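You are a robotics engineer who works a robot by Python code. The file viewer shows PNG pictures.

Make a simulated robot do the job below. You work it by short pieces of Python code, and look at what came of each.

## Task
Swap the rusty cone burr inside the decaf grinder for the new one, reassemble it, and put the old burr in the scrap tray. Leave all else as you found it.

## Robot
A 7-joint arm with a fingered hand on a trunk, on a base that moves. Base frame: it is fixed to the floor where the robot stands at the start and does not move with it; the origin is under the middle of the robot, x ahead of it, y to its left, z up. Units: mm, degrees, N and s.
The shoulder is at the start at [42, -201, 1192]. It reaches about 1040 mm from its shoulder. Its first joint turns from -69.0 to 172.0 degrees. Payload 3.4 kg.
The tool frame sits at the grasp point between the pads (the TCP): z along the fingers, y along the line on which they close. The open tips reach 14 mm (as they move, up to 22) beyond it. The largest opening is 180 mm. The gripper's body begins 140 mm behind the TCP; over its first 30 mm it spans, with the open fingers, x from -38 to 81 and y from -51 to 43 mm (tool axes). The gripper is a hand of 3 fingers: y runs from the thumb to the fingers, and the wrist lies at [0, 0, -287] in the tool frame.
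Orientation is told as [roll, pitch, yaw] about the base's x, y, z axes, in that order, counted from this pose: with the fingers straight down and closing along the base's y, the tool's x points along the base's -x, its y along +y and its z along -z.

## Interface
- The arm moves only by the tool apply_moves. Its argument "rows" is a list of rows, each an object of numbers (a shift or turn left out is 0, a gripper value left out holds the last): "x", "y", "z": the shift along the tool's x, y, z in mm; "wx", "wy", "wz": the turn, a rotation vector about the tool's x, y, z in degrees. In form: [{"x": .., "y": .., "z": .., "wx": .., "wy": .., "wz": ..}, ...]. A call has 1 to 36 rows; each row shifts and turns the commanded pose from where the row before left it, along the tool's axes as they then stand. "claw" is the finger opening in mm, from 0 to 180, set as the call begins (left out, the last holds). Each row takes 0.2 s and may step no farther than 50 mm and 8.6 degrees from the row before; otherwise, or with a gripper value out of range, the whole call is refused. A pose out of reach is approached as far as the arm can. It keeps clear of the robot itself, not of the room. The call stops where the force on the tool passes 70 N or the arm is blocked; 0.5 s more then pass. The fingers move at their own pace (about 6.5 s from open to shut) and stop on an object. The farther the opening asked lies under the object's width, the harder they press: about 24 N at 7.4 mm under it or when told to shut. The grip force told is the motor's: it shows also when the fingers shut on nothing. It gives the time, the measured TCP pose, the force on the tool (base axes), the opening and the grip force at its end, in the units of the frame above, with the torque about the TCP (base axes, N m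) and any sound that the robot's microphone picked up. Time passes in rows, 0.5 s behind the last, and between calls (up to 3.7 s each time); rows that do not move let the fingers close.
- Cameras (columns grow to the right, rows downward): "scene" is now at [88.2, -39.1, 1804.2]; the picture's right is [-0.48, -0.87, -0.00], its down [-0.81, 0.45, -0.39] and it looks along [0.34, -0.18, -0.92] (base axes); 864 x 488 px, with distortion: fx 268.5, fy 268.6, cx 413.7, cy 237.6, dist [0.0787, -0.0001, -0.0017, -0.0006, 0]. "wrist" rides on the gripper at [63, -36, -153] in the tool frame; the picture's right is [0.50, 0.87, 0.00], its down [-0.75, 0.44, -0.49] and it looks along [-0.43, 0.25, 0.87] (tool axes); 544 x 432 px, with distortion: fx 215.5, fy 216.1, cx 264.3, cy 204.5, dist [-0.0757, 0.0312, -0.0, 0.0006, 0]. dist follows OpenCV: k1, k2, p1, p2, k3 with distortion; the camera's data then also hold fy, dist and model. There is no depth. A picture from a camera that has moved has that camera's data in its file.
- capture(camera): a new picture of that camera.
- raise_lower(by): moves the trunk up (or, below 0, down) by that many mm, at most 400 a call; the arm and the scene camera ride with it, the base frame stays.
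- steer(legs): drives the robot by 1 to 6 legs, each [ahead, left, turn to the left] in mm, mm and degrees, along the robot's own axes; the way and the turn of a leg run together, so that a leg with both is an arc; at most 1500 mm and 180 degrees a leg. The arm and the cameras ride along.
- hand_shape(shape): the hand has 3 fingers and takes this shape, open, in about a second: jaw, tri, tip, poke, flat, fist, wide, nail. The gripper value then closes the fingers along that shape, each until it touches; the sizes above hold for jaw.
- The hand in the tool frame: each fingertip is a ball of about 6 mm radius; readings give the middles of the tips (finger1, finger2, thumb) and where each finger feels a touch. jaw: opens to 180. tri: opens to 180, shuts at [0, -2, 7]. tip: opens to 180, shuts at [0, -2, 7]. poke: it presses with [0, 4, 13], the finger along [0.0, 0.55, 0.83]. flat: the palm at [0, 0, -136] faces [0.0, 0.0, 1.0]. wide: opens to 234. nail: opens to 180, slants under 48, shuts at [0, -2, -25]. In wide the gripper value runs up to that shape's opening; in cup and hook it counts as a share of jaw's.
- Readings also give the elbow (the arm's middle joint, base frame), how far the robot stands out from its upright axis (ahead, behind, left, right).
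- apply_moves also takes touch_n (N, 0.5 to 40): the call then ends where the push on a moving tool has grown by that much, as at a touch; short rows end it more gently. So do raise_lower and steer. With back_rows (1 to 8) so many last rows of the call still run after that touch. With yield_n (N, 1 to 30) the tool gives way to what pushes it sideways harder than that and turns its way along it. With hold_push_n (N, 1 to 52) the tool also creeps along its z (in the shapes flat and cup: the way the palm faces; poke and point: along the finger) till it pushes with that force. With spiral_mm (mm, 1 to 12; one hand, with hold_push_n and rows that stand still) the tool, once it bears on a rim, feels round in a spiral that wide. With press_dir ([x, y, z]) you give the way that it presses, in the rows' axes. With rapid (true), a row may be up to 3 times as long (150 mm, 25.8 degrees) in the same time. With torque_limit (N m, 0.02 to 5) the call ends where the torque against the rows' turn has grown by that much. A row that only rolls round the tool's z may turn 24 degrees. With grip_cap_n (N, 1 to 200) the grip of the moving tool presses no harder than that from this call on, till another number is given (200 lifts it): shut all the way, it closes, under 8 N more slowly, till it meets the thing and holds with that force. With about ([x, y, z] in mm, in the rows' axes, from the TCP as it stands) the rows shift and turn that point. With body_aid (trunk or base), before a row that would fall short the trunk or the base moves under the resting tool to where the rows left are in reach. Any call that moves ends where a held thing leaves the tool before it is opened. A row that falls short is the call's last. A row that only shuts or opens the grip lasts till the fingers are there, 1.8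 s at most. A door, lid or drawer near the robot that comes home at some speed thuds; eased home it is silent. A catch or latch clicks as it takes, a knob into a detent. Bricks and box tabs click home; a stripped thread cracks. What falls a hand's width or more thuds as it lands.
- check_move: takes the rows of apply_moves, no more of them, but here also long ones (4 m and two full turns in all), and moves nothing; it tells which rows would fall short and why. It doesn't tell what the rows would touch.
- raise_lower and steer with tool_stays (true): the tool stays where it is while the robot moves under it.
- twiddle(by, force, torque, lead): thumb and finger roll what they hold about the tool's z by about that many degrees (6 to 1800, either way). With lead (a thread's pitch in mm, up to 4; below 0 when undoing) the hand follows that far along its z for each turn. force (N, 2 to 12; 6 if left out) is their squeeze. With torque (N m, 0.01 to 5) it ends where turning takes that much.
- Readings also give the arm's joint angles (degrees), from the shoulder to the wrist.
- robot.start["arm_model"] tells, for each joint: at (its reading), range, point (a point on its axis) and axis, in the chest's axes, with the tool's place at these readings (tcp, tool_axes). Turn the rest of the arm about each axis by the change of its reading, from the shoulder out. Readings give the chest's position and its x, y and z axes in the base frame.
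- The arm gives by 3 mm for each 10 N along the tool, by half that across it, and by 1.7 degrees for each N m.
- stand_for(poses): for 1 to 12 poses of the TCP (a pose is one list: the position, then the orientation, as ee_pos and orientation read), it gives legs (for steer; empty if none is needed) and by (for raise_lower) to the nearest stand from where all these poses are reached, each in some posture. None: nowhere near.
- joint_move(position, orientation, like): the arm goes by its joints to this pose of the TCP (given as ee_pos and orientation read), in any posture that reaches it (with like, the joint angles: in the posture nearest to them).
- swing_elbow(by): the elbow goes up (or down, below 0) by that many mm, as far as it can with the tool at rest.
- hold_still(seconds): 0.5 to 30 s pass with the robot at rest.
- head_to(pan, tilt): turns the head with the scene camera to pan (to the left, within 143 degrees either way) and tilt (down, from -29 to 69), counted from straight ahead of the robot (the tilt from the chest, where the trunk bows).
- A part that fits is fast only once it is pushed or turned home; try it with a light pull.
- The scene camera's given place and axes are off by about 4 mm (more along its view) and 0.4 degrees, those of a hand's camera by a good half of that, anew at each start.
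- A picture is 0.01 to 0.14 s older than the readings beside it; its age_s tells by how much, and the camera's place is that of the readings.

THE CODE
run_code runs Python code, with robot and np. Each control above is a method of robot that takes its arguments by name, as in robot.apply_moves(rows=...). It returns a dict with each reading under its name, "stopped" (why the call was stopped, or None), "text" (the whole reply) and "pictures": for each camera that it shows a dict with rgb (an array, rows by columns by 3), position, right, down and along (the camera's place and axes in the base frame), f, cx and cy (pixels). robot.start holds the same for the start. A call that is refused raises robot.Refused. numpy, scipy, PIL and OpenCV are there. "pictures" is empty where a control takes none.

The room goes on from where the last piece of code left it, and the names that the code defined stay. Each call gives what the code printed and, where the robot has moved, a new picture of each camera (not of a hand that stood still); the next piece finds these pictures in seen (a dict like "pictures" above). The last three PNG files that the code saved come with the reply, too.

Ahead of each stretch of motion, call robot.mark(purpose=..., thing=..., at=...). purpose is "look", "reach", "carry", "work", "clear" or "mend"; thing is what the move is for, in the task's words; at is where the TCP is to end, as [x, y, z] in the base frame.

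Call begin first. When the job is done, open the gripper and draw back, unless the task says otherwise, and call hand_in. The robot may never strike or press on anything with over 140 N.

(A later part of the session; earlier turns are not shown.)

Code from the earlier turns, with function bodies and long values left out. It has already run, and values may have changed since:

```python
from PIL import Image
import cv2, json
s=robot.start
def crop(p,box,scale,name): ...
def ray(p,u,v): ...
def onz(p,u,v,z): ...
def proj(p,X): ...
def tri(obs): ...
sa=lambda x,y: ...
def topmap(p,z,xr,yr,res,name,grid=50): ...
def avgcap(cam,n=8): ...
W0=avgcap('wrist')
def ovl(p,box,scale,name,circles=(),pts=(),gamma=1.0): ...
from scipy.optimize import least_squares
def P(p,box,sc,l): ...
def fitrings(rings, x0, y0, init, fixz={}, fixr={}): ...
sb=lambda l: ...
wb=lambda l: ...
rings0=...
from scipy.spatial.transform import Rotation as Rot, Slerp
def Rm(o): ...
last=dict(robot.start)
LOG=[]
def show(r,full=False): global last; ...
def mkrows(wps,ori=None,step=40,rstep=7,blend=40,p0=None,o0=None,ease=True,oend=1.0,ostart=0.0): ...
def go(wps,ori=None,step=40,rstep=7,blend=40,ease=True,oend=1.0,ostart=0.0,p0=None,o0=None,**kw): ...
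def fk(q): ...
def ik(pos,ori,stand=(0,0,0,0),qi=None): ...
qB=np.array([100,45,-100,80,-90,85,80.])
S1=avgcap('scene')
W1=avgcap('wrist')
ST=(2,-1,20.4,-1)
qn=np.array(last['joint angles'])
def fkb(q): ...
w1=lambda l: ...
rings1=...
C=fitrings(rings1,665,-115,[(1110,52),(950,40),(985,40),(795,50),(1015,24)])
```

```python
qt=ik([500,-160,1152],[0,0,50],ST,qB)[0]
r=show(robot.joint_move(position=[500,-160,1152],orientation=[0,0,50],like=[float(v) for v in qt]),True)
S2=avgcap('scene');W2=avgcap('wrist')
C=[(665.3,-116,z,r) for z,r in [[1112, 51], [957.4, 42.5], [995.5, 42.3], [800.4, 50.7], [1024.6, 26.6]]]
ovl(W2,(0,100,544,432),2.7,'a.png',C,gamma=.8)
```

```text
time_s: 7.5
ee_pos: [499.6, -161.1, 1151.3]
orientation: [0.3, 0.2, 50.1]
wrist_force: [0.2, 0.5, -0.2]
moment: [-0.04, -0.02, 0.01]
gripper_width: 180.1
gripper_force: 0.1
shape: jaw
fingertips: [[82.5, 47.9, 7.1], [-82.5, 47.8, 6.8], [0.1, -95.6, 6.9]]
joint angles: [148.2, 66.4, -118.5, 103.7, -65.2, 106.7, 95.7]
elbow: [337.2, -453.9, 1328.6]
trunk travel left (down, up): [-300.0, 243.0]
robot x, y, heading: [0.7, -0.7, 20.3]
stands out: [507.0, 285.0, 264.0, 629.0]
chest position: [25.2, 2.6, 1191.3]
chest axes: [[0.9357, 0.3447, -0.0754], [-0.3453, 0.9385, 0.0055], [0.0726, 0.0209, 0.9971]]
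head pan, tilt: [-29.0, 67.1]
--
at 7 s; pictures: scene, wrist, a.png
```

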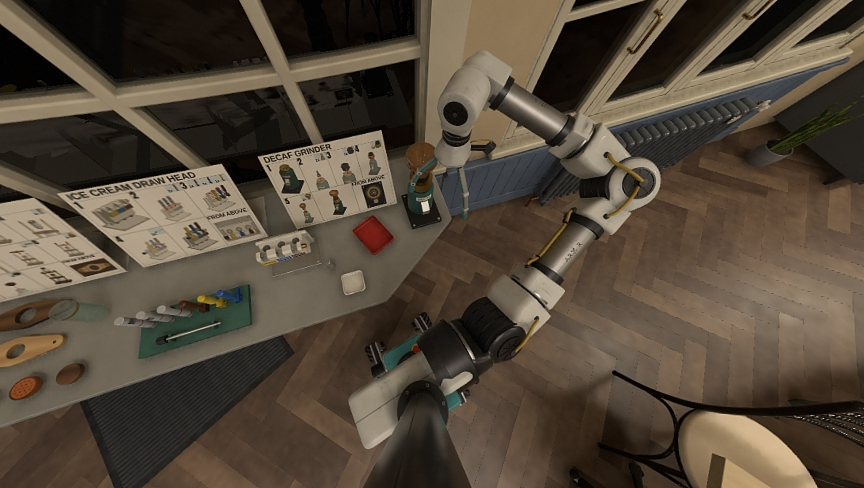

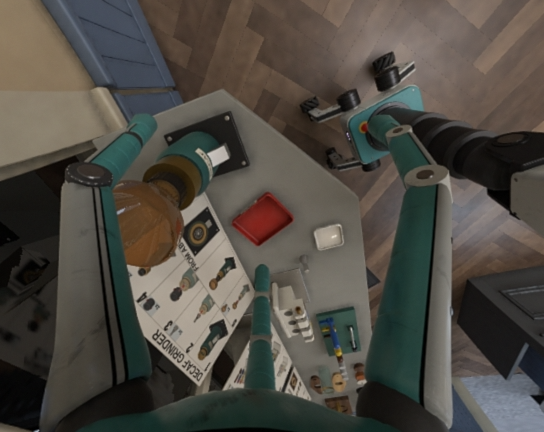

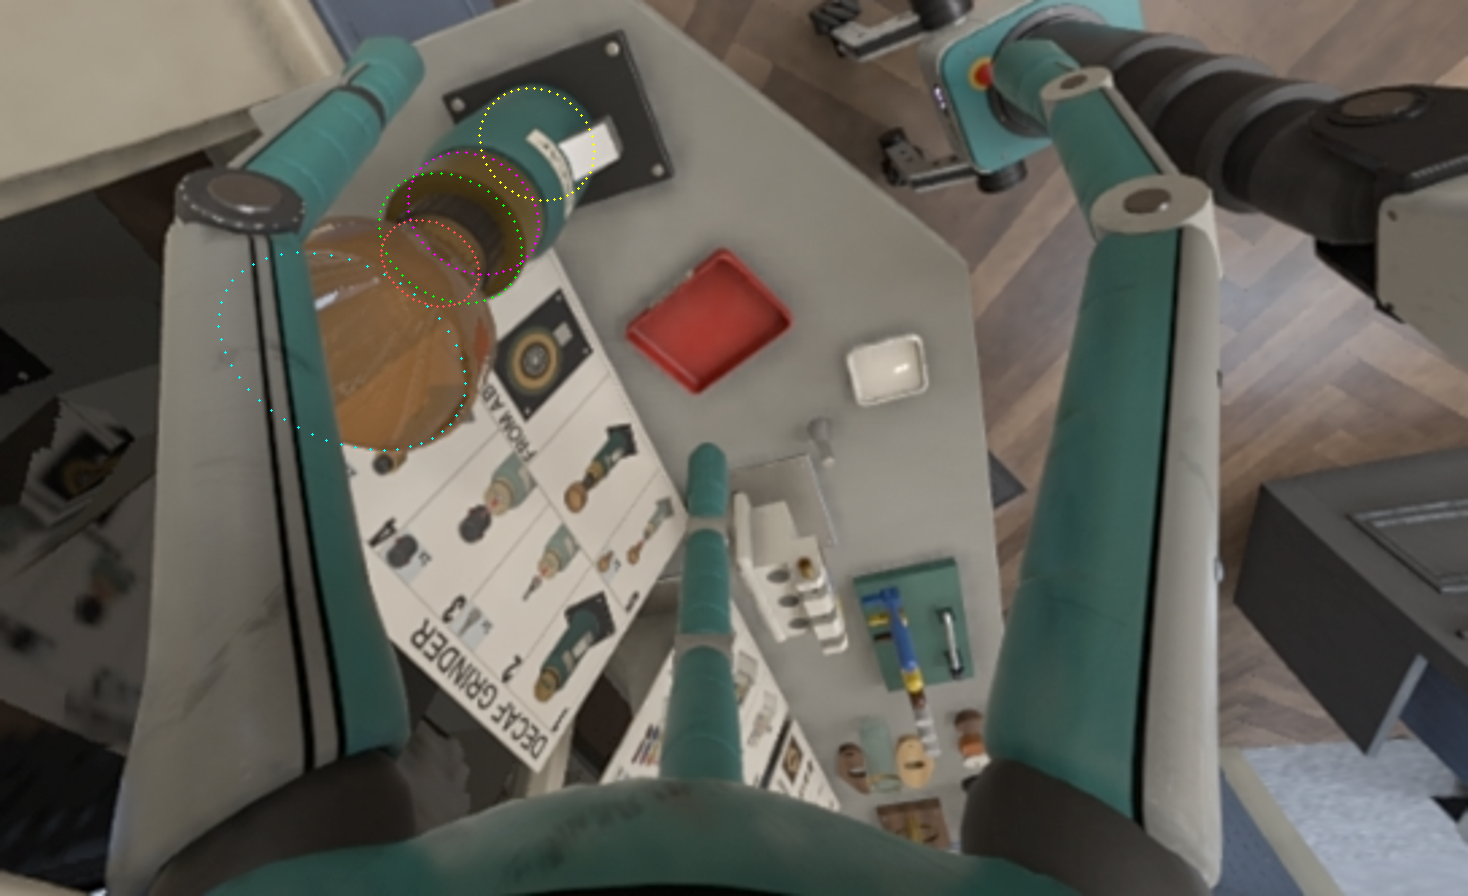

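```python
w2=lambda l:P(W2,(0,100),2.7,l)
TL=tri([w2([(536,772)])[0],(S2,258.5,155.5)]);BR=tri([w2([(553,249)])[0],(S2,395.5,203)]);BL=tri([P(W1,(100,180),3.2,[(782,421)])[0],(S2,298,230)]);TR=tri([P(W1,(100,180),3.2,[(340,617)])[0],(S2,381.5,129.5)])
print(TL,TR,BL,BR)
def card(p,name):
    o=BL[0];ex=BR[0]-BL[0];ey=TL[0]-BL[0]
    U,V=np.meshgrid(np.linspace(-.02,1.02,1400),np.linspace(1.02,-.02,1000))
    X=o+U.reshape(-1,1)*ex+V.reshape(-1,1)*ey
    uv=proj(p,X).reshape(*U.shape,2).astype(np.float32)
    Image.fromarray(cv2.remap(np.ascontiguousarray(p['rgb']),uv[...,0],uv[...,1],cv2.INTER_LANCZOS4)).save(name)
card(W2,'a.png')
ovl(W2,(285,240,325,285),22,'b.png')
ovl(W2,(105,100,260,275),7,'c.png',C,gamma=.7)
```

```text
(array([ 777.3,  415.3, 1059.7]), [2.0, 2.0]) (array([ 8.3690e+02, -7.0000e-01,  1.0571e+03]), [2.2, 2.2]) (array([624.1, 394.8, 796.3]), [5.6, 5.6]) (array([685.8, -12.7, 791.2]), [0.7, 0.7])
at 7 s; pictures: a.png, b.png, c.png
```

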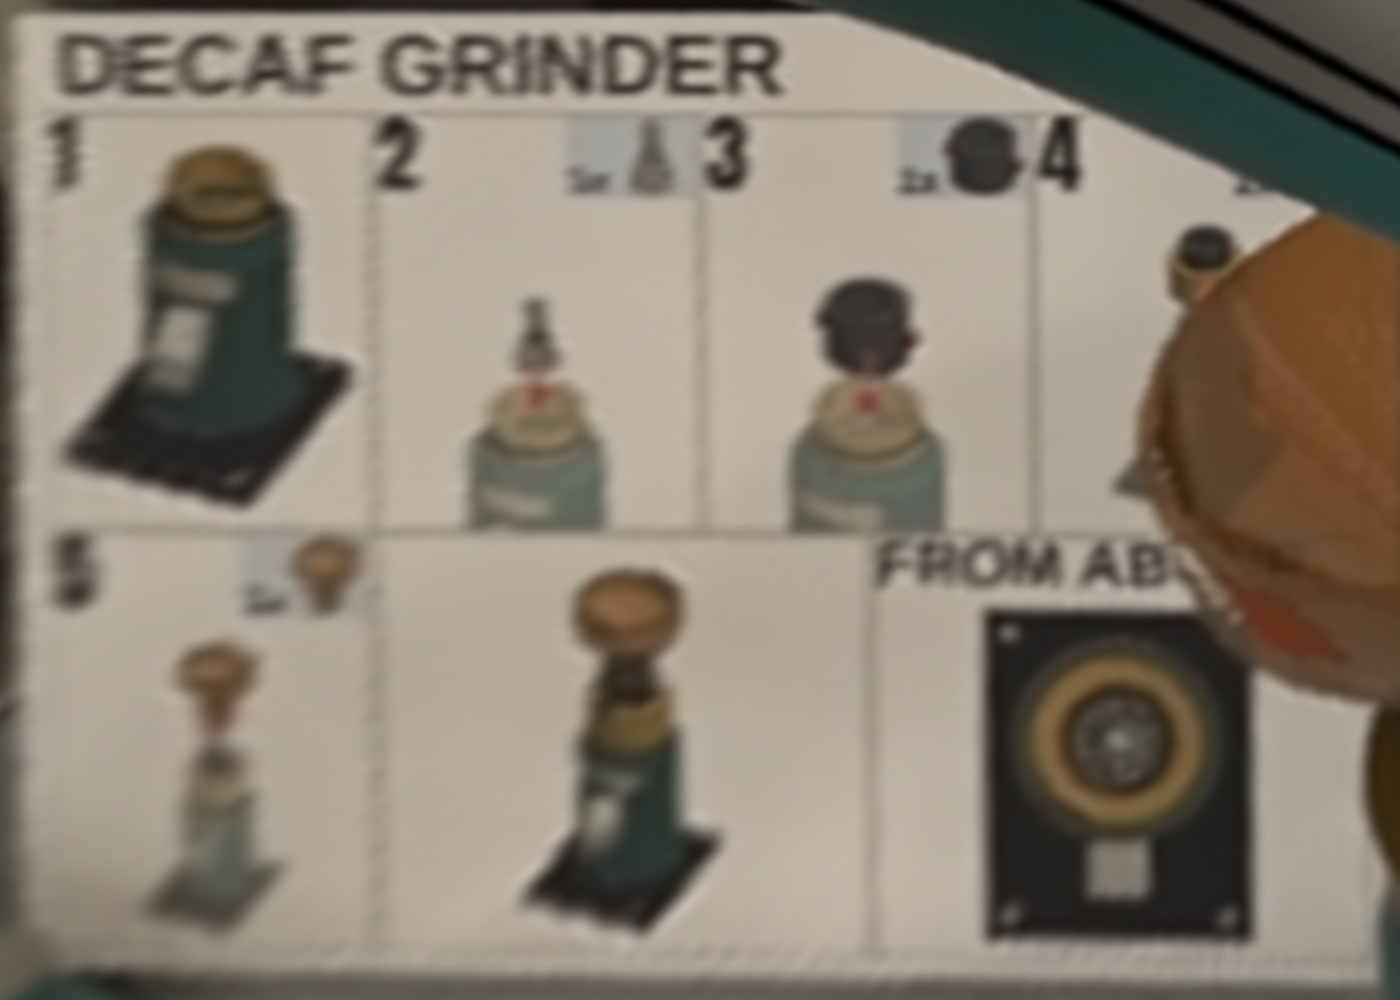

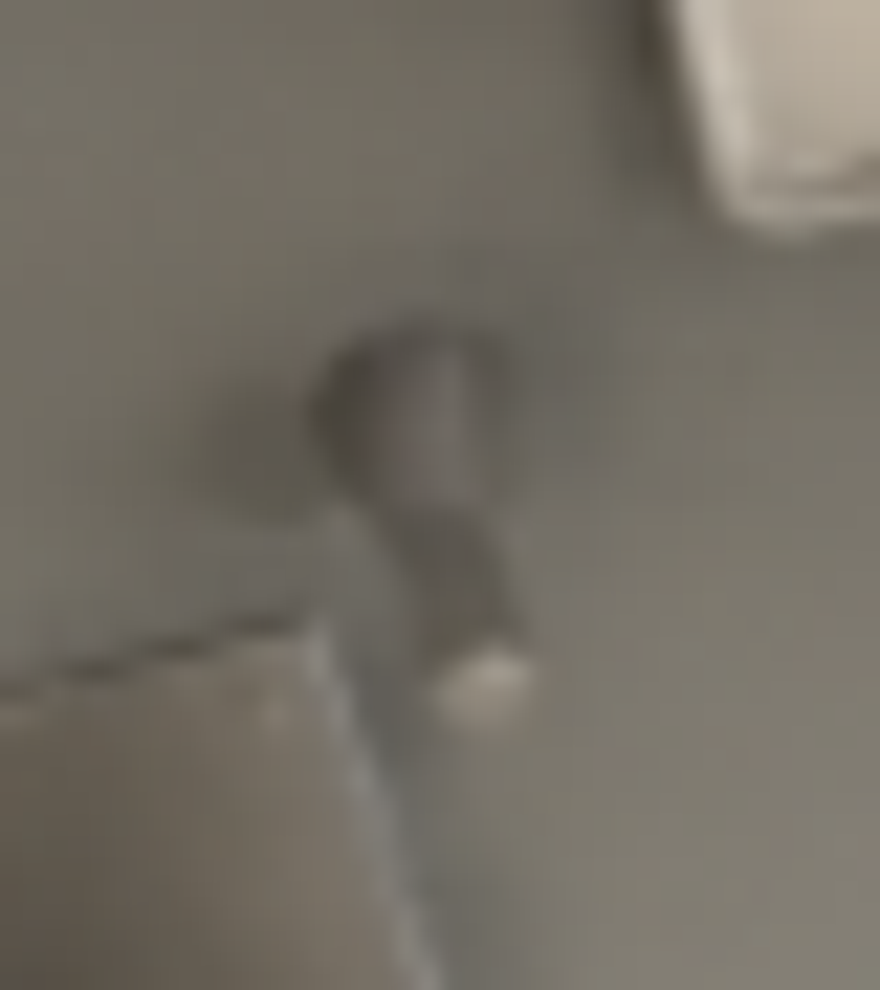

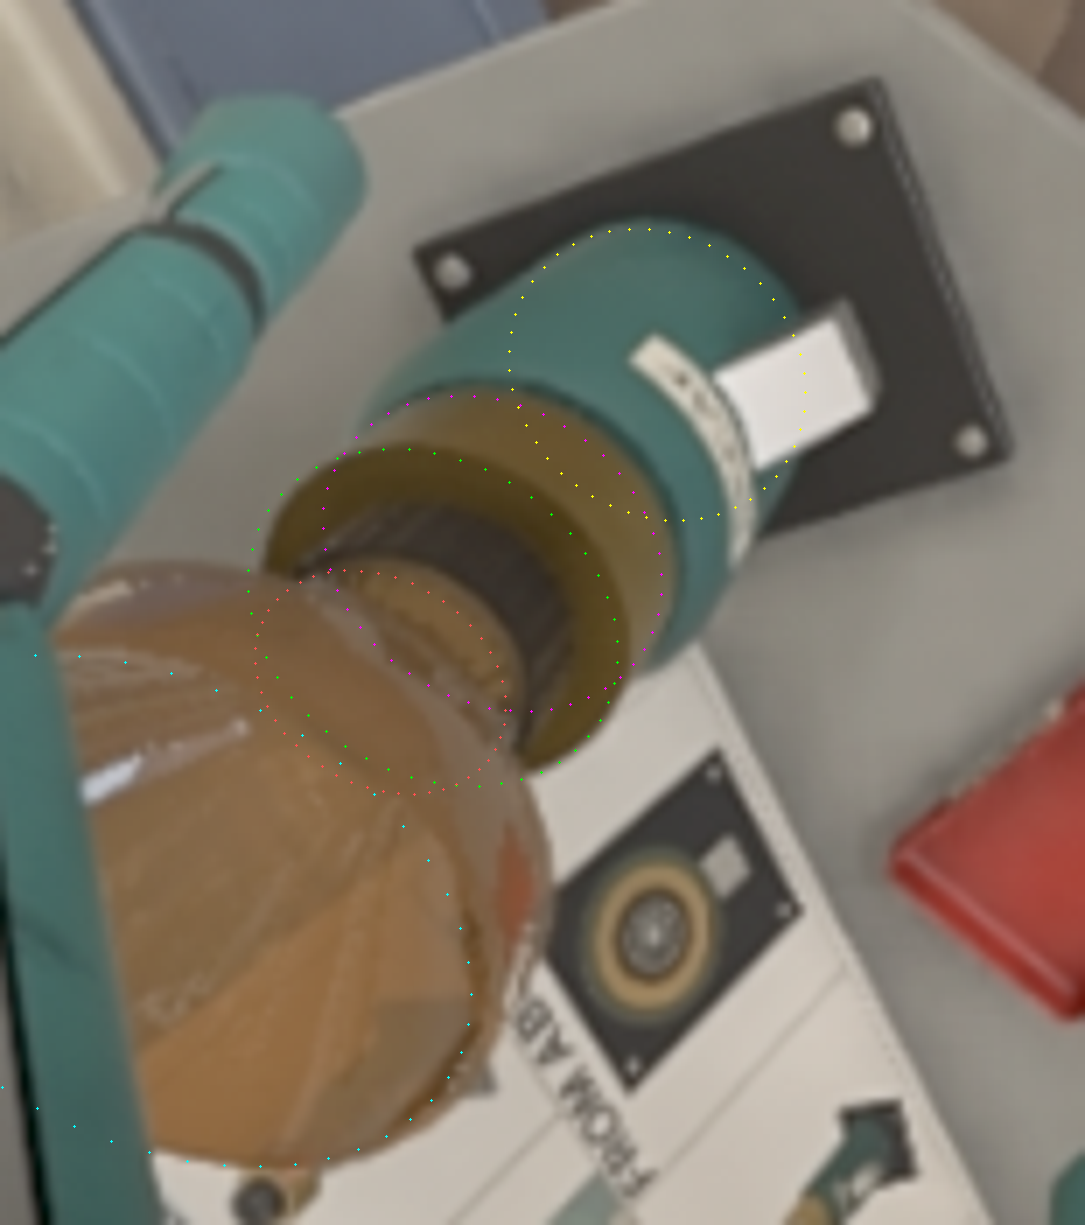

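```python
rows=mkrows([[665,-116,1150]],[0,0,80],step=22,rstep=4)
print(robot.check_move(rows=rows)['text'])
r=show(robot.apply_moves(rows=rows,claw=132))
S3=avgcap('scene');W3=avgcap('wrist')
ovl(W3,(130,50,400,330),4.4,'a.png',C,gamma=.7)
ovl(S3,(385,90,475,235),8,'b.png',C,gamma=.7)
```

```text
every row is in reach
fingertips at the last pose, as now bent (base frame): [[604.0, -188.0, 1144.0], [633.0, -25.0, 1144.0], [760.0, -132.0, 1145.0]]
time_s: 9.8
ee_pos: [664.8, -115.0, 1151.9]
orientation: [0.0, 0.2, 79.7]
wrist_force: [0.7, 0.1, -0.2]
moment: [0.02, -0.01, 0.04]
gripper_width: 131.6
gripper_force: 0.0
fingertips: [[63.1, 36.7, 6.9], [-63.1, 35.8, 7.5], [-0.3, -72.0, 7.4]]
joint angles: [133.7, 48.5, -117.5, 70.2, -67.9, 102.0, 48.2]
elbow: [410.6, -351.6, 1358.6]
joints allow a turn about the tool's z of: [130.0, -220.0]
--
at 10 s; pictures: scene, wrist, a.png, b.png
```

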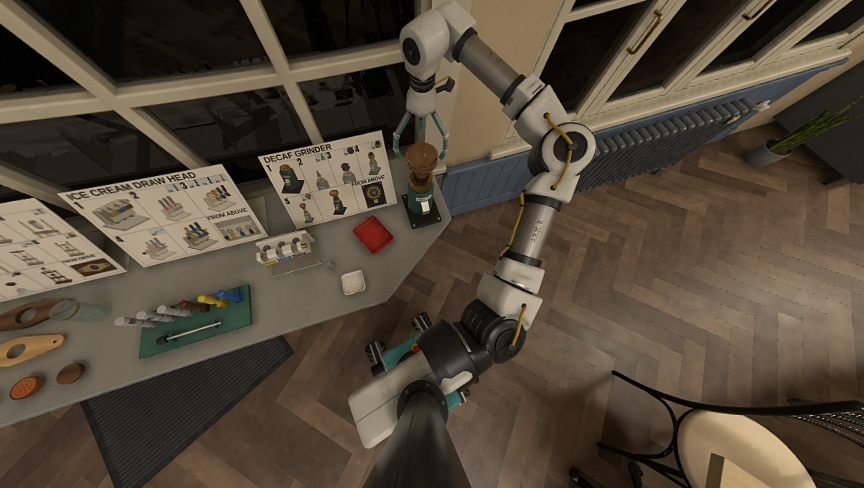

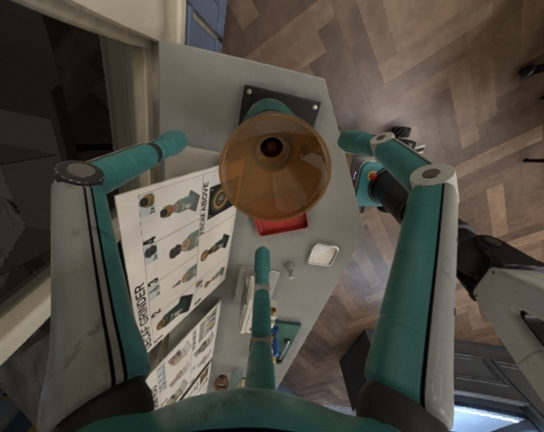

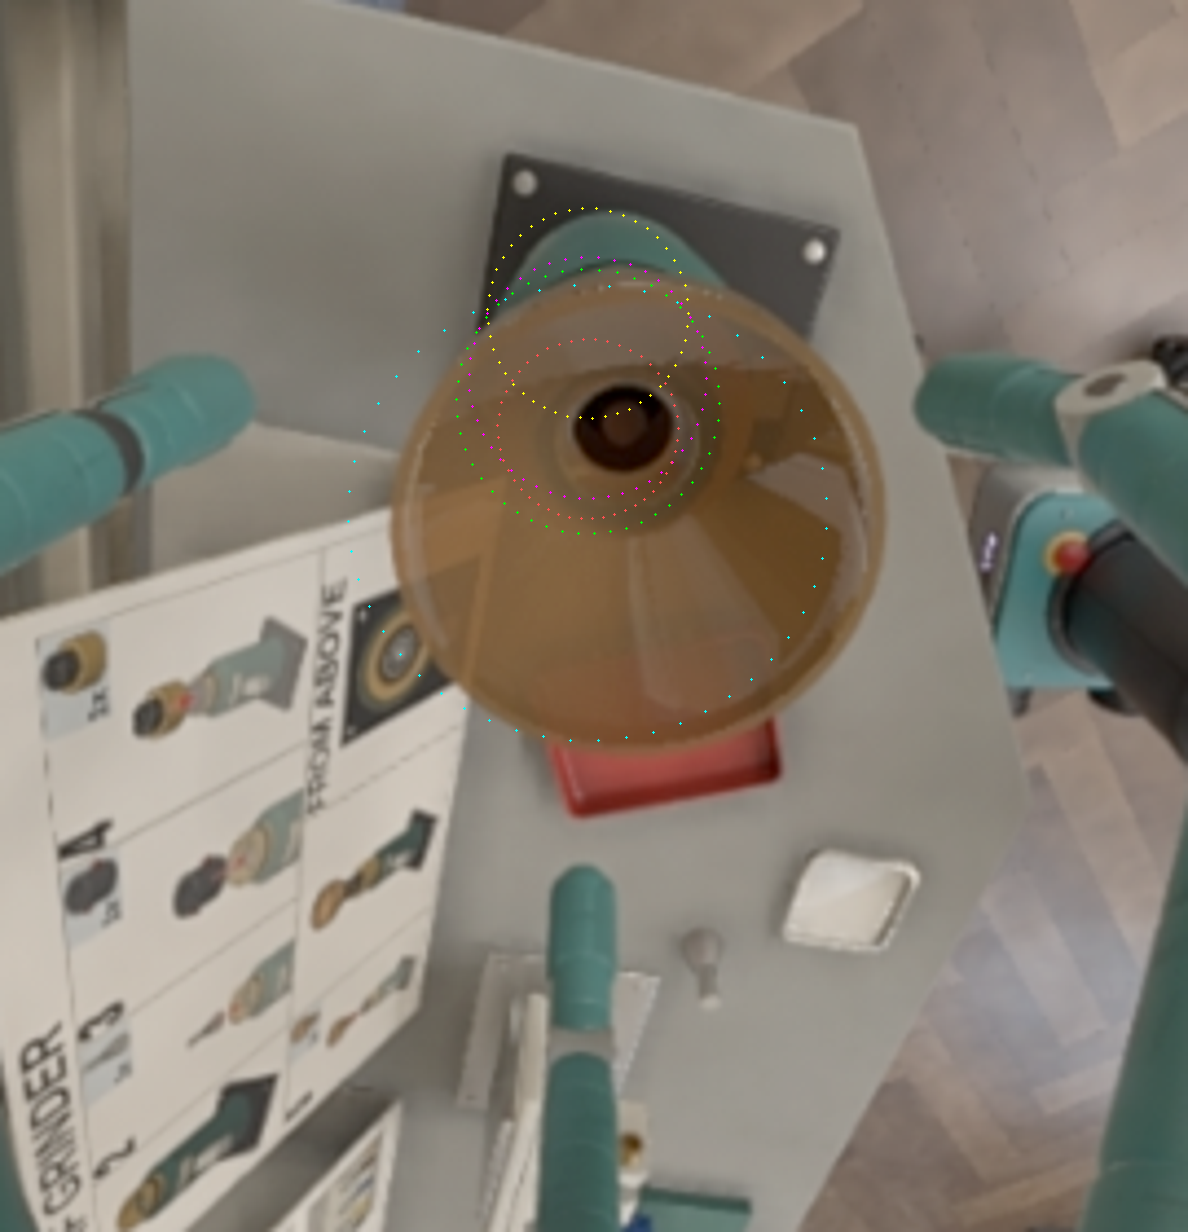

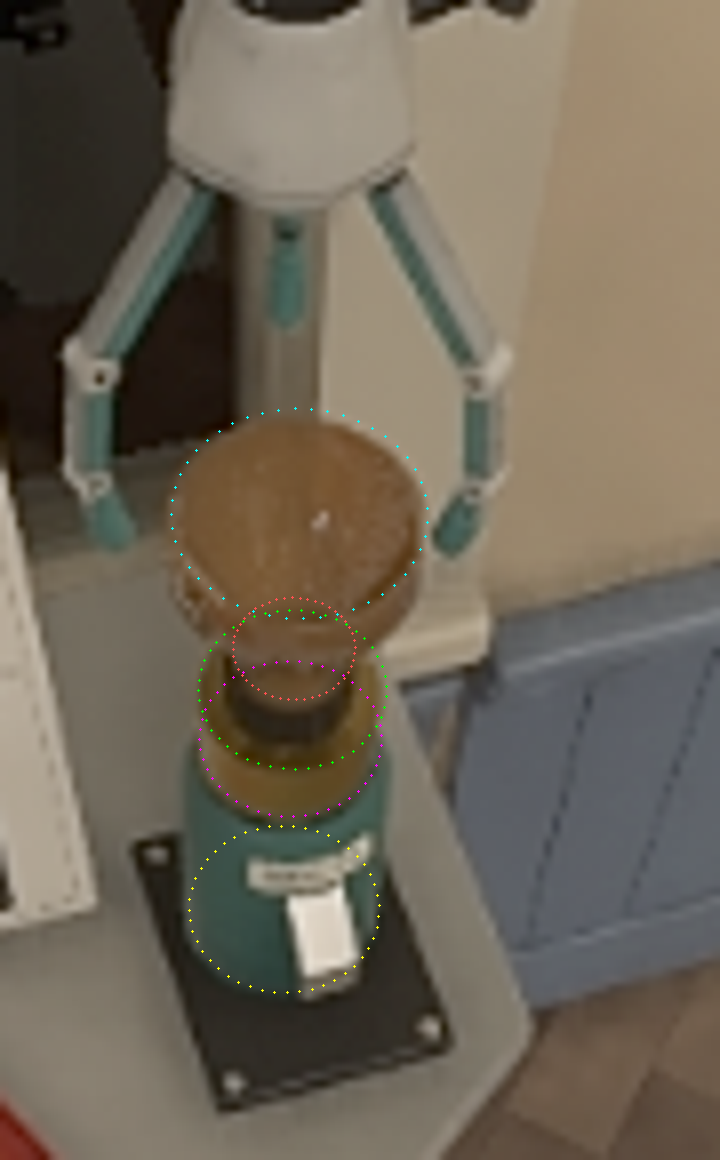

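```python
w3=lambda l:P(W3,(130,50),4.4,l);w2c=lambda l:P(W2,(105,100),7,l)
rings3=[rings1[0]+w3([(391,520),(420,640),(500,718),(640,753),(775,718),(860,625),(887,510),(850,390),(420,410)])+w2c([(160,1153),(290,1168),(400,1140)]),
 rings1[1]+w2c([(380,420),(470,388),(570,412),(650,490),(678,570),(665,640)]),
 rings1[2]+w2c([(268,550),(320,470),(410,443),(520,470),(600,555),(630,650),(600,735),(540,773)]),
 rings1[3]+w2c([(560,245),(650,218),(740,245),(795,305)])+w3([(550,232),(610,212),(670,232)]),
 rings1[4]+w2c([(320,570),(380,555),(450,580),(505,635),(524,700)])]
C=fitrings(rings3,655,-115,[(1110,52),(950,40),(985,40),(795,50),(1015,24)])
scr=[[wb([(222,97)])[0],w1([(455,102)])[0],w2c([(854,127)])[0],w3([(814,250)])[0]],
[wb([(436,166)])[0],w1([(650,256)])[0],w2c([(971,440)])[0]],
[w1([(247,318)])[0],w2c([(453,272)])[0],w3([(525,181)])[0]]]
for o in scr: print(tri(o))
def tipsb(r): return np.array(r['fingertips'])@Rm(r['orientation']).T+r['ee_pos']
tp=tipsb(last)
print(Rm(last['orientation']).T@(W3['position']-last['ee_pos']))
ovl(W3,(150,90,380,280),6,'a.png',C+[(*t,6) for t in tp],pts=tp,gamma=.7)
ovl(S3,(385,90,475,235),8,'b.png',C,pts=tp,gamma=.7)
```

```text
xy [ 657.2 -122. ] z,r [[1117.0, 52.0], [963.0, 40.9], [1002.4, 40.7], [807.3, 48.6], [1028.8, 25.2]] rms 1.52
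(array([ 576.3, -186.4,  811.2]), [2.5, 2.1, 2.0, 2.9])
(array([563.3, -80.8, 809.8]), [1.8, 1.3, 1.5])
(array([ 715.4, -166.9,  812. ]), [2.8, 1.3, 1.9])
[  64.45488294  -36.9254914  -150.87592966]
at 10 s; pictures: a.png, b.png
```

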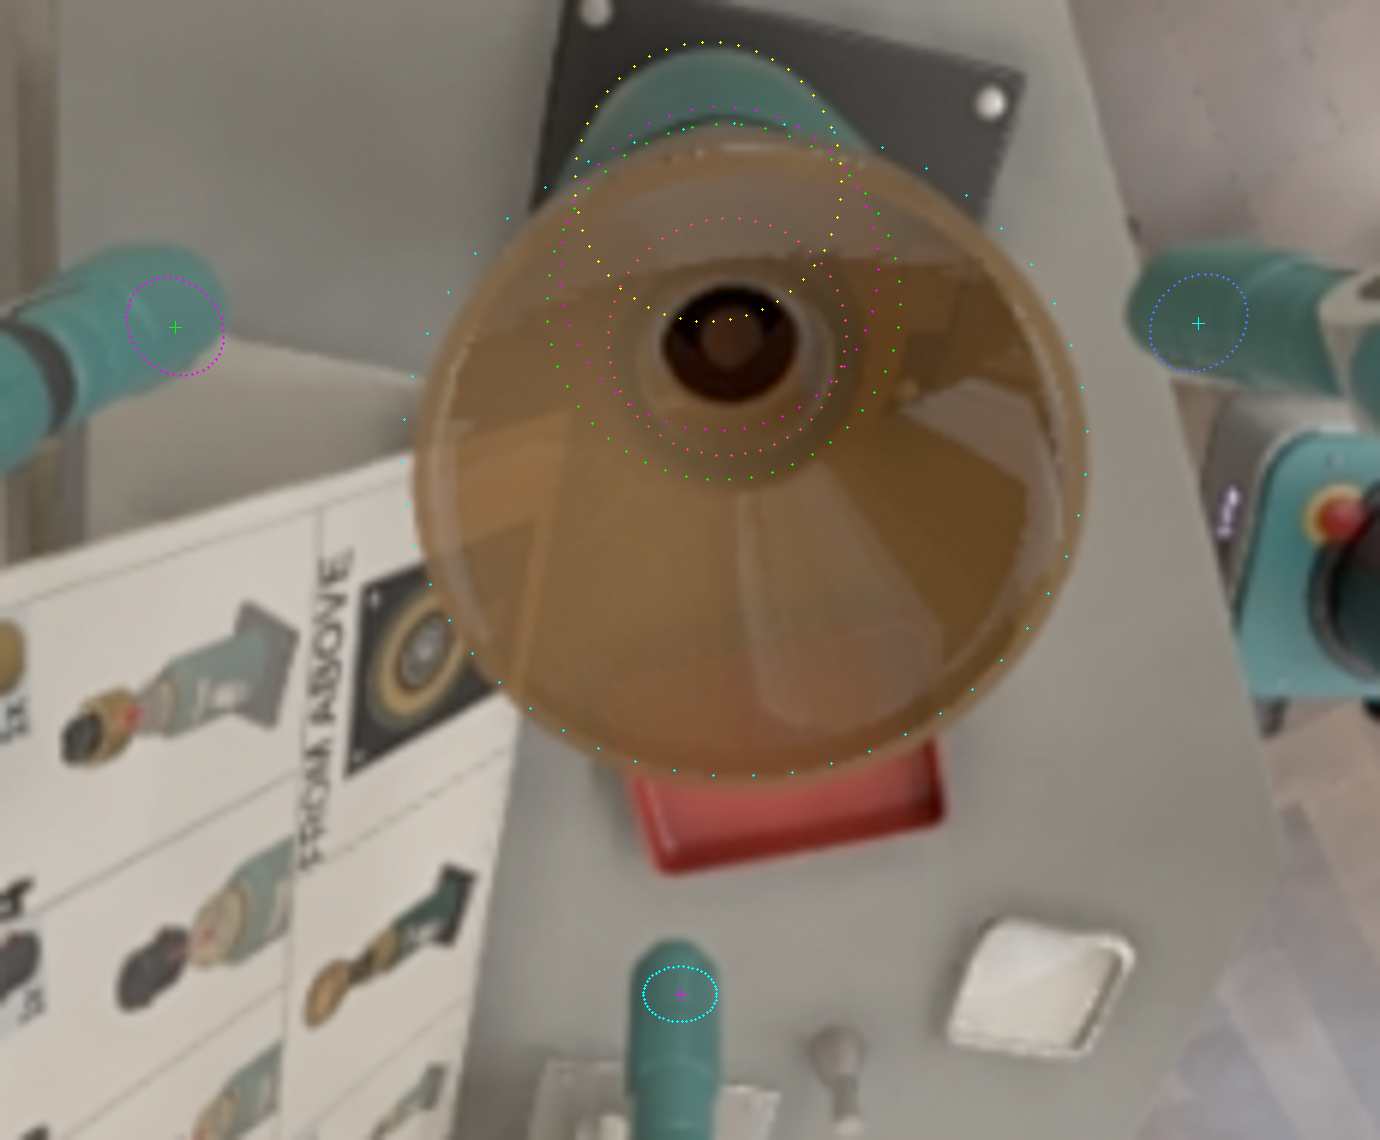

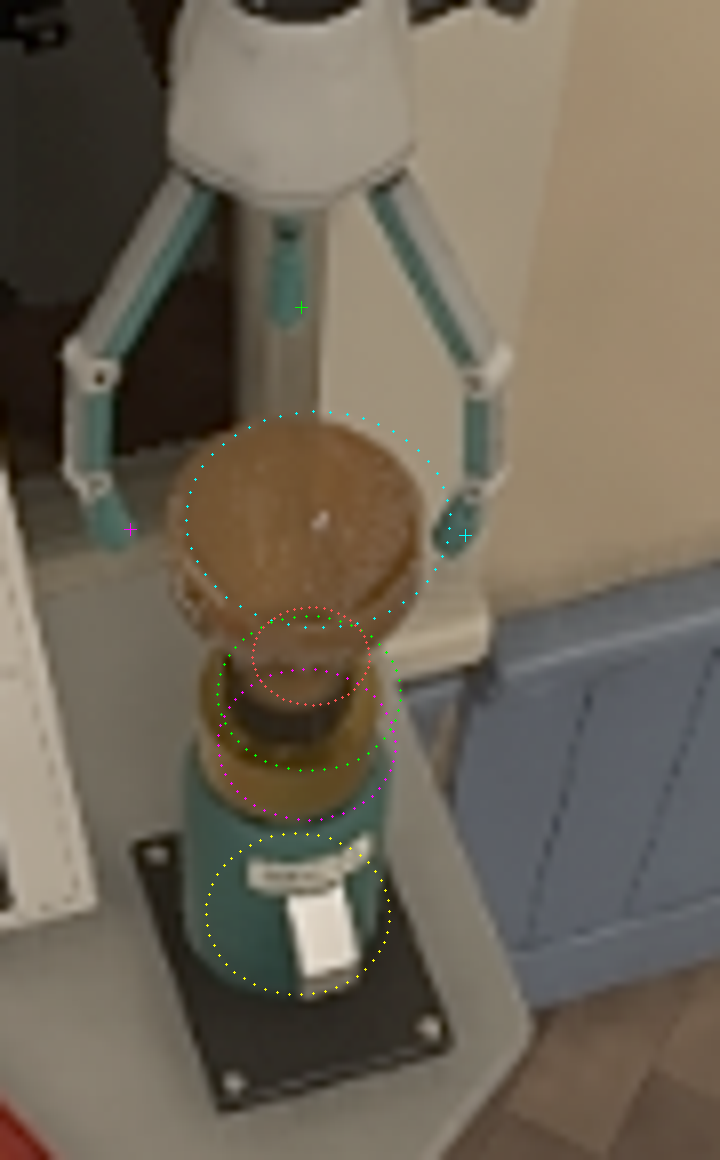

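```python
def camR(p): 
    M=np.stack([p['right'],p['down'],p['along']],1);u,_,vt=np.linalg.svd(M);return u@vt
RD=[s,LOG[0],LOG[1],LOG[2]]
for r_,p in zip(RD,[W0,W1,W2,W3]):
    R=Rm(r_['orientation']);print((R.T@(p['position']-r_['ee_pos'])).round(1),Rot.from_matrix(R.T@camR(p)).as_euler('xyz',degrees=True).round(2))
print(s['pictures']['wrist']['position'],W0['position'],r['pictures']['wrist']['position'],W3['position'],seen['wrist']['position'])
c=robot.capture(camera='wrist');print(c.keys(),c['text'])
def enh(p,box,sc,name):
    a=p['rgb'][box[1]:box[3],box[0]:box[2]].astype(float);lo,hi=np.percentile(a,[.3,99.7]);a=np.clip((a-lo)/(hi-lo),0,1)**.8*255
    im=Image.fromarray(a.astype(np.uint8));im=im.resize((int(im.width*sc),int(im.height*sc)),Image.BICUBIC)
    if name: im.save(name)
    return np.array(im)
def sphere_outline(p,X,r):
    d=X-p['position'];d/=np.linalg.norm(d);u=np.cross(d,[0,0.1,1]);u/=np.linalg.norm(u);v=np.cross(d,u);a=np.linspace(0,2*np.pi,40)
    return proj(p,X+r*(np.outer(np.cos(a),u)+np.outer(np.sin(a),v)))
def tipview(prs,name):
    out=[];bx=[]
    for r_,p in prs:
        row=[]
        for X in tipsb(r_):
            u,v=proj(p,X)[0].round().astype(int);box=(u-20,v-20,u+20,v+20);im=enh(p,box,10,None);bx.append(box)
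            for q in (sphere_outline(p,X,6.5)+.5-box[:2])*10: cv2.circle(im,(int(q[0]),int(q[1])),1,(255,0,255),-1)
            row.append(im)
        out.append(np.hstack(row))
    Image.fromarray(np.vstack(out)).save(name);return bx
print(tipview([(RD[1],W1),(RD[2],W2),(RD[3],W3)],'a.png'))
```

```text
[  62.9  -38.9 -152.1] [-2.946e+01 -3.000e-02  5.999e+01]
[  63.   -38.7 -151. ] [-2.939e+01 -1.000e-02  5.997e+01]
[  63.2  -36.  -152.4] [-29.49  -0.08  59.99]
[  64.5  -36.9 -150.9] [-29.56   0.17  59.94]
Traceback (most recent call last):
  File "code17", line 7, in <module>
    print(s['pictures']['wrist']['position'],W0['position'],r['pictures']['wrist']['position'],W3['position'],seen['wrist']['position'])
                                                            ~~~~~~~~~~~~~^^^^^^^^^
KeyError: 'wrist'
at 10 s; pictures: none, as the robot has not moved
```

```python
print(s['pictures']['wrist']['position'],W0['position'],W3['position'],seen['wrist']['position'])
c=robot.capture(camera='wrist');print(c.keys(),c['text'])
def enh(p,box,sc,name):
    a=p['rgb'][box[1]:box[3],box[0]:box[2]].astype(float);lo,hi=np.percentile(a,[.3,99.7]);a=np.clip((a-lo)/(hi-lo),0,1)**.8*255
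    im=Image.fromarray(a.astype(np.uint8));im=im.resize((int(im.width*sc),int(im.height*sc)),Image.BICUBIC)
    if name: im.save(name)
    return np.array(im)
def sphere_outline(p,X,r):
    d=X-p['position'];d/=np.linalg.norm(d);u=np.cross(d,[0,0.1,1]);u/=np.linalg.norm(u);v=np.cross(d,u);a=np.linspace(0,2*np.pi,40)
    return proj(p,X+r*(np.outer(np.cos(a),u)+np.outer(np.sin(a),v)))
def tipview(prs,name):
    out=[];bx=[]
    for r_,p in prs:
        row=[]
        for X in tipsb(r_):
            u,v=[int(k) for k in proj(p,X)[0].round()];box=(u-20,v-20,u+20,v+20);im=enh(p,box,10,None);bx.append(box)
            for q in (sphere_outline(p,X,6.5)+.5-box[:2])*10: cv2.circle(im,(int(q[0]),int(q[1])),1,(255,0,255),-1)
            row.append(im)
        out.append(np.hstack(row))
    Image.fromarray(np.vstack(out)).save(name);return bx
bx=tipview([(RD[1],W1),(RD[2],W2),(RD[3],W3)],'a.png');print(bx)
```

```text
[ 261.8 -450.6 1273. ] [ 261.8 -450.6 1273. ] [ 689.7 -184.5 1303. ] [ 689.7 -184.5 1303. ]
dict_keys(['stopped', 'text', 'taken', 'pictures']) taken
[(362, 108, 402, 148), (246, 253, 286, 293), (132, 108, 172, 148), (359, 106, 399, 146), (244, 250, 284, 290), (129, 105, 169, 145), (329, 123, 369, 163), (243, 235, 283, 275), (159, 124, 199, 164)]
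at 10 s; pictures: a.png
```

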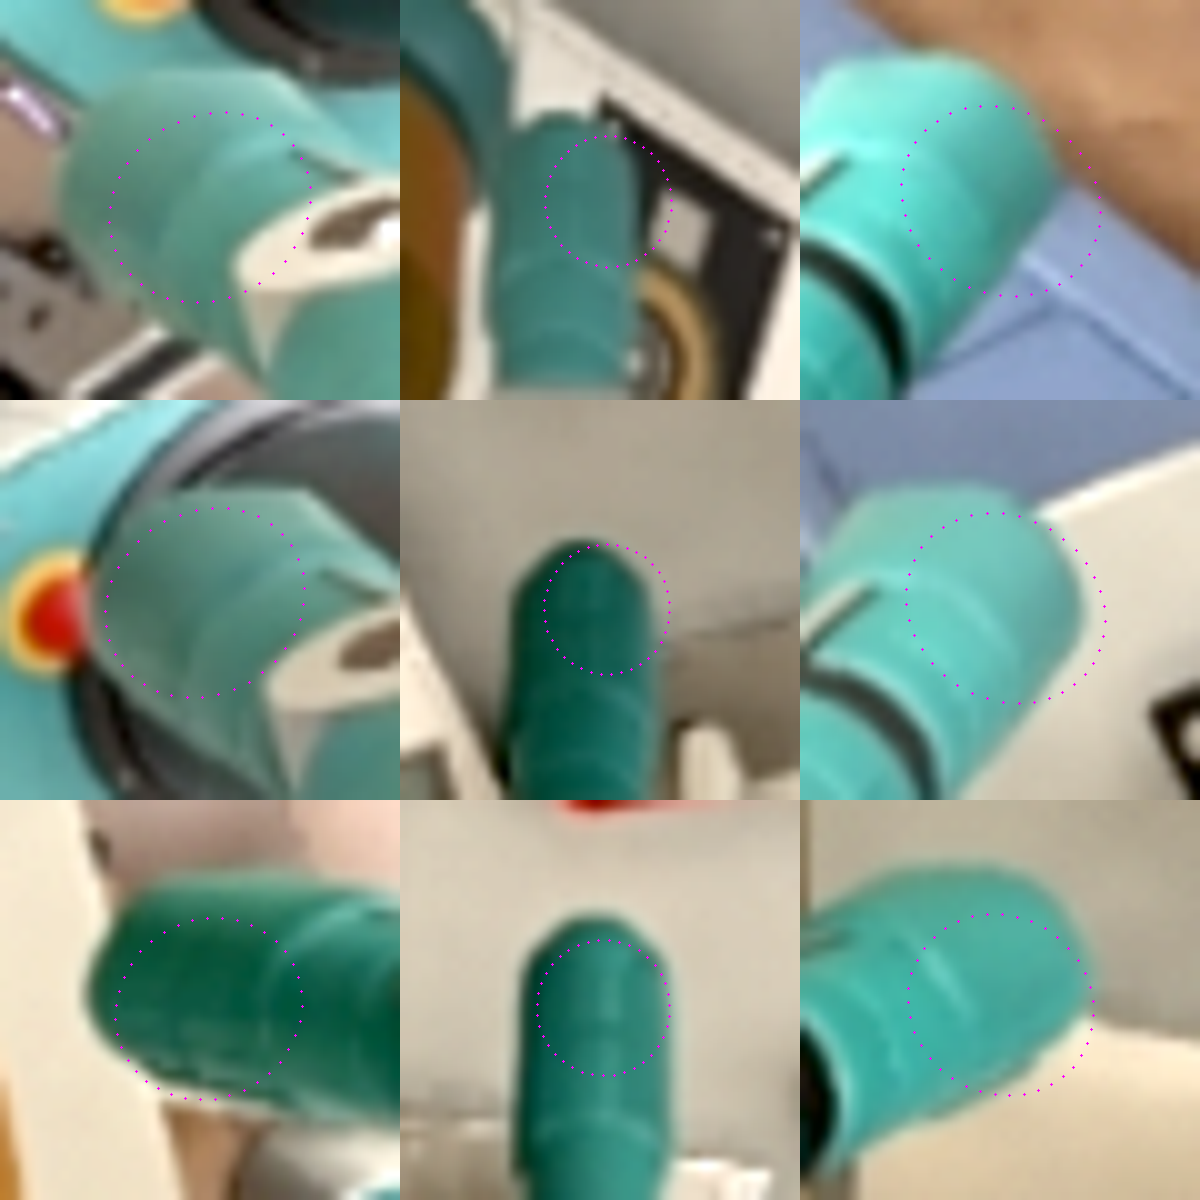

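```python
Mt0=np.array([63.,-36.4,-153]);MR0=Rot.from_euler('xyz',[-29.5,0,60],degrees=True).as_matrix()
def mkcam(p,pos,R,Mt,MR):
    q=dict(p);Rc=R@MR;q.update(position=pos+R@Mt,right=Rc[:,0],down=Rc[:,1],along=Rc[:,2]);return q
def poseest(r_,p):
    R1=Rm(r_['orientation']);R2=camR(p)@MR0.T;R=Rot.from_matrix([R1,R2]).mean().as_matrix()
    return (np.array(r_['ee_pos'])+p['position']-R@Mt0)/2,R
Ws=[W0,W1,W2,W3];PE=[poseest(a,b) for a,b in zip(RD,Ws)]
tipobs=[(RD[2]['fingertips'],[(377,124),(261.5,269.8),(147.3,123.3)]),(RD[3]['fingertips'],[(347,140),(262.1,252.5),(178.5,140)])]
idx=lambda o:([id(w) for w in Ws].index(id(o[0])),o[1],o[2])
tracks=[[idx(o) for o in t] for t in scr]
tracks.append([idx(P(W1,(280,215),11,[(1143,700)])[0]),idx(P(W2,(285,240),22,[(487,692)])[0]),idx(w3([(710,998)])[0])])
sift=cv2.SIFT_create(contrastThreshold=.02)
KP=[sift.detectAndCompute(cv2.resize(cv2.cvtColor(w['rgb'],cv2.COLOR_RGB2GRAY),None,fx=2,fy=2,interpolation=cv2.INTER_CUBIC),None) for w in Ws]
for i in range(4):
  for j in range(i+1,4):
    n=0
    for a,b in cv2.BFMatcher().knnMatch(KP[i][1],KP[j][1],k=2):
        if a.distance<.7*b.distance:
            u=(np.array(KP[i][0][a.queryIdx].pt)-.75)/2;v=(np.array(KP[j][0][a.trainIdx].pt)-.75)/2
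            if np.linalg.norm(u-v)<5: continue
            X,e=tri([(Ws[i],*u),(Ws[j],*v)])
            if -60<X[2]<1150 and np.linalg.norm(proj(Ws[i],X)[0]-u)<1.6 and np.hypot(X[0],X[1])>350 and n<25: tracks.append([(i,*u),(j,*v)]);n+=1
    print(i,j,n)
def cams(v):
    Mt=Mt0+v[:3];MR=MR0@Rot.from_rotvec(v[3:6],degrees=True).as_matrix()
    return Mt,MR,[mkcam(Ws[i],PE[i][0]+v[6+6*i:9+6*i],PE[i][1]@Rot.from_rotvec(v[9+6*i:12+6*i],degrees=True).as_matrix(),Mt,MR) for i in range(4)]
def tri2(obs):
    A=np.zeros((3,3));b=np.zeros(3)
    for o in obs:
        o,d=ray(*o);M=np.eye(3)-np.outer(d,d);A+=M;b+=M@o
    return np.linalg.solve(A,b)
def f(v):
    Mt,MR,cs=cams(v);out=[v[:3]/1.8,v[3:6]/.2,(v[6:].reshape(4,6)/[.8,.8,.8,.1,.1,.1]).ravel()]
    c0=mkcam(W3,np.zeros(3),np.eye(3),Mt,MR)
    for X,uv in tipobs: out.append((proj(c0,X)-uv).ravel()/1.3)
    for k,t in enumerate(tracks):
        X=tri2([(cs[i],u,w) for i,u,w in t])
        for i,u,w in t: out.append((proj(cs[i],X)[0]-[u,w])/(.2 if k<4 else .35))
    return np.concatenate(out)
res=least_squares(f,np.zeros(30),loss='soft_l1',max_nfev=15)
Mt,MR,cs=cams(res.x);print(res.x.reshape(-1,6).round(2),np.sqrt(np.mean(res.fun**2)))
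for t in tracks[:4]: print(tri([(cs[i],u,w) for i,u,w in t]))
C=fitrings([[(cs[idx(o)[0]],o[1],o[2]) for o in r_] for r_ in rings3],655,-115,[(1110,52),(950,40),(985,40),(795,50),(1015,24)])
ovl(cs[3],(150,90,380,280),6,'a.png',C,gamma=.7);ovl(cs[2],(105,100,260,275),7,'c.png',C+[(*C[0][:2],1095,52)],gamma=.7);ovl(cs[1],(170,175,300,380),6,'b.png',C+[(*C[0][:2],1095,52)],gamma=.7)
print(PE[3][0]+res.x[24:27])
```

```text
0 1 25
0 2 25
0 3 10
1 2 25
1 3 25
2 3 25
[[ 0.45  1.98 -0.04 -0.04  0.06 -0.38]
 [-0.37  0.31  0.71 -0.    0.01 -0.02]
 [ 0.26  0.78 -0.16 -0.01 -0.01 -0.02]
 [-0.35 -0.88 -0.33  0.01 -0.01 -0.09]
 [ 0.48 -0.26 -0.07  0.01 -0.01  0.06]] 0.5240209016315815
(array([ 575.1, -183.9,  813.7]), [0.2, 0.4, 0.2, 0.3])
(array([559.6, -79.8, 815.4]), [0.2, 0.7, 0.5])
(array([ 714.2, -164.2,  814.6]), [0.4, 0.5, 0.1])
(array([439.1, 264.7, 847.9]), [0.6, 1.5, 1.1])
xy [ 654.1 -119.4] z,r [[1119.0, 51.3], [966.3, 40.9], [1005.2, 40.6], [814.3, 49.9], [1030.9, 24.9]] rms 0.82
[ 665.27218783 -116.03634094 1150.78863532]
at 10 s; pictures: a.png, c.png, b.png
```

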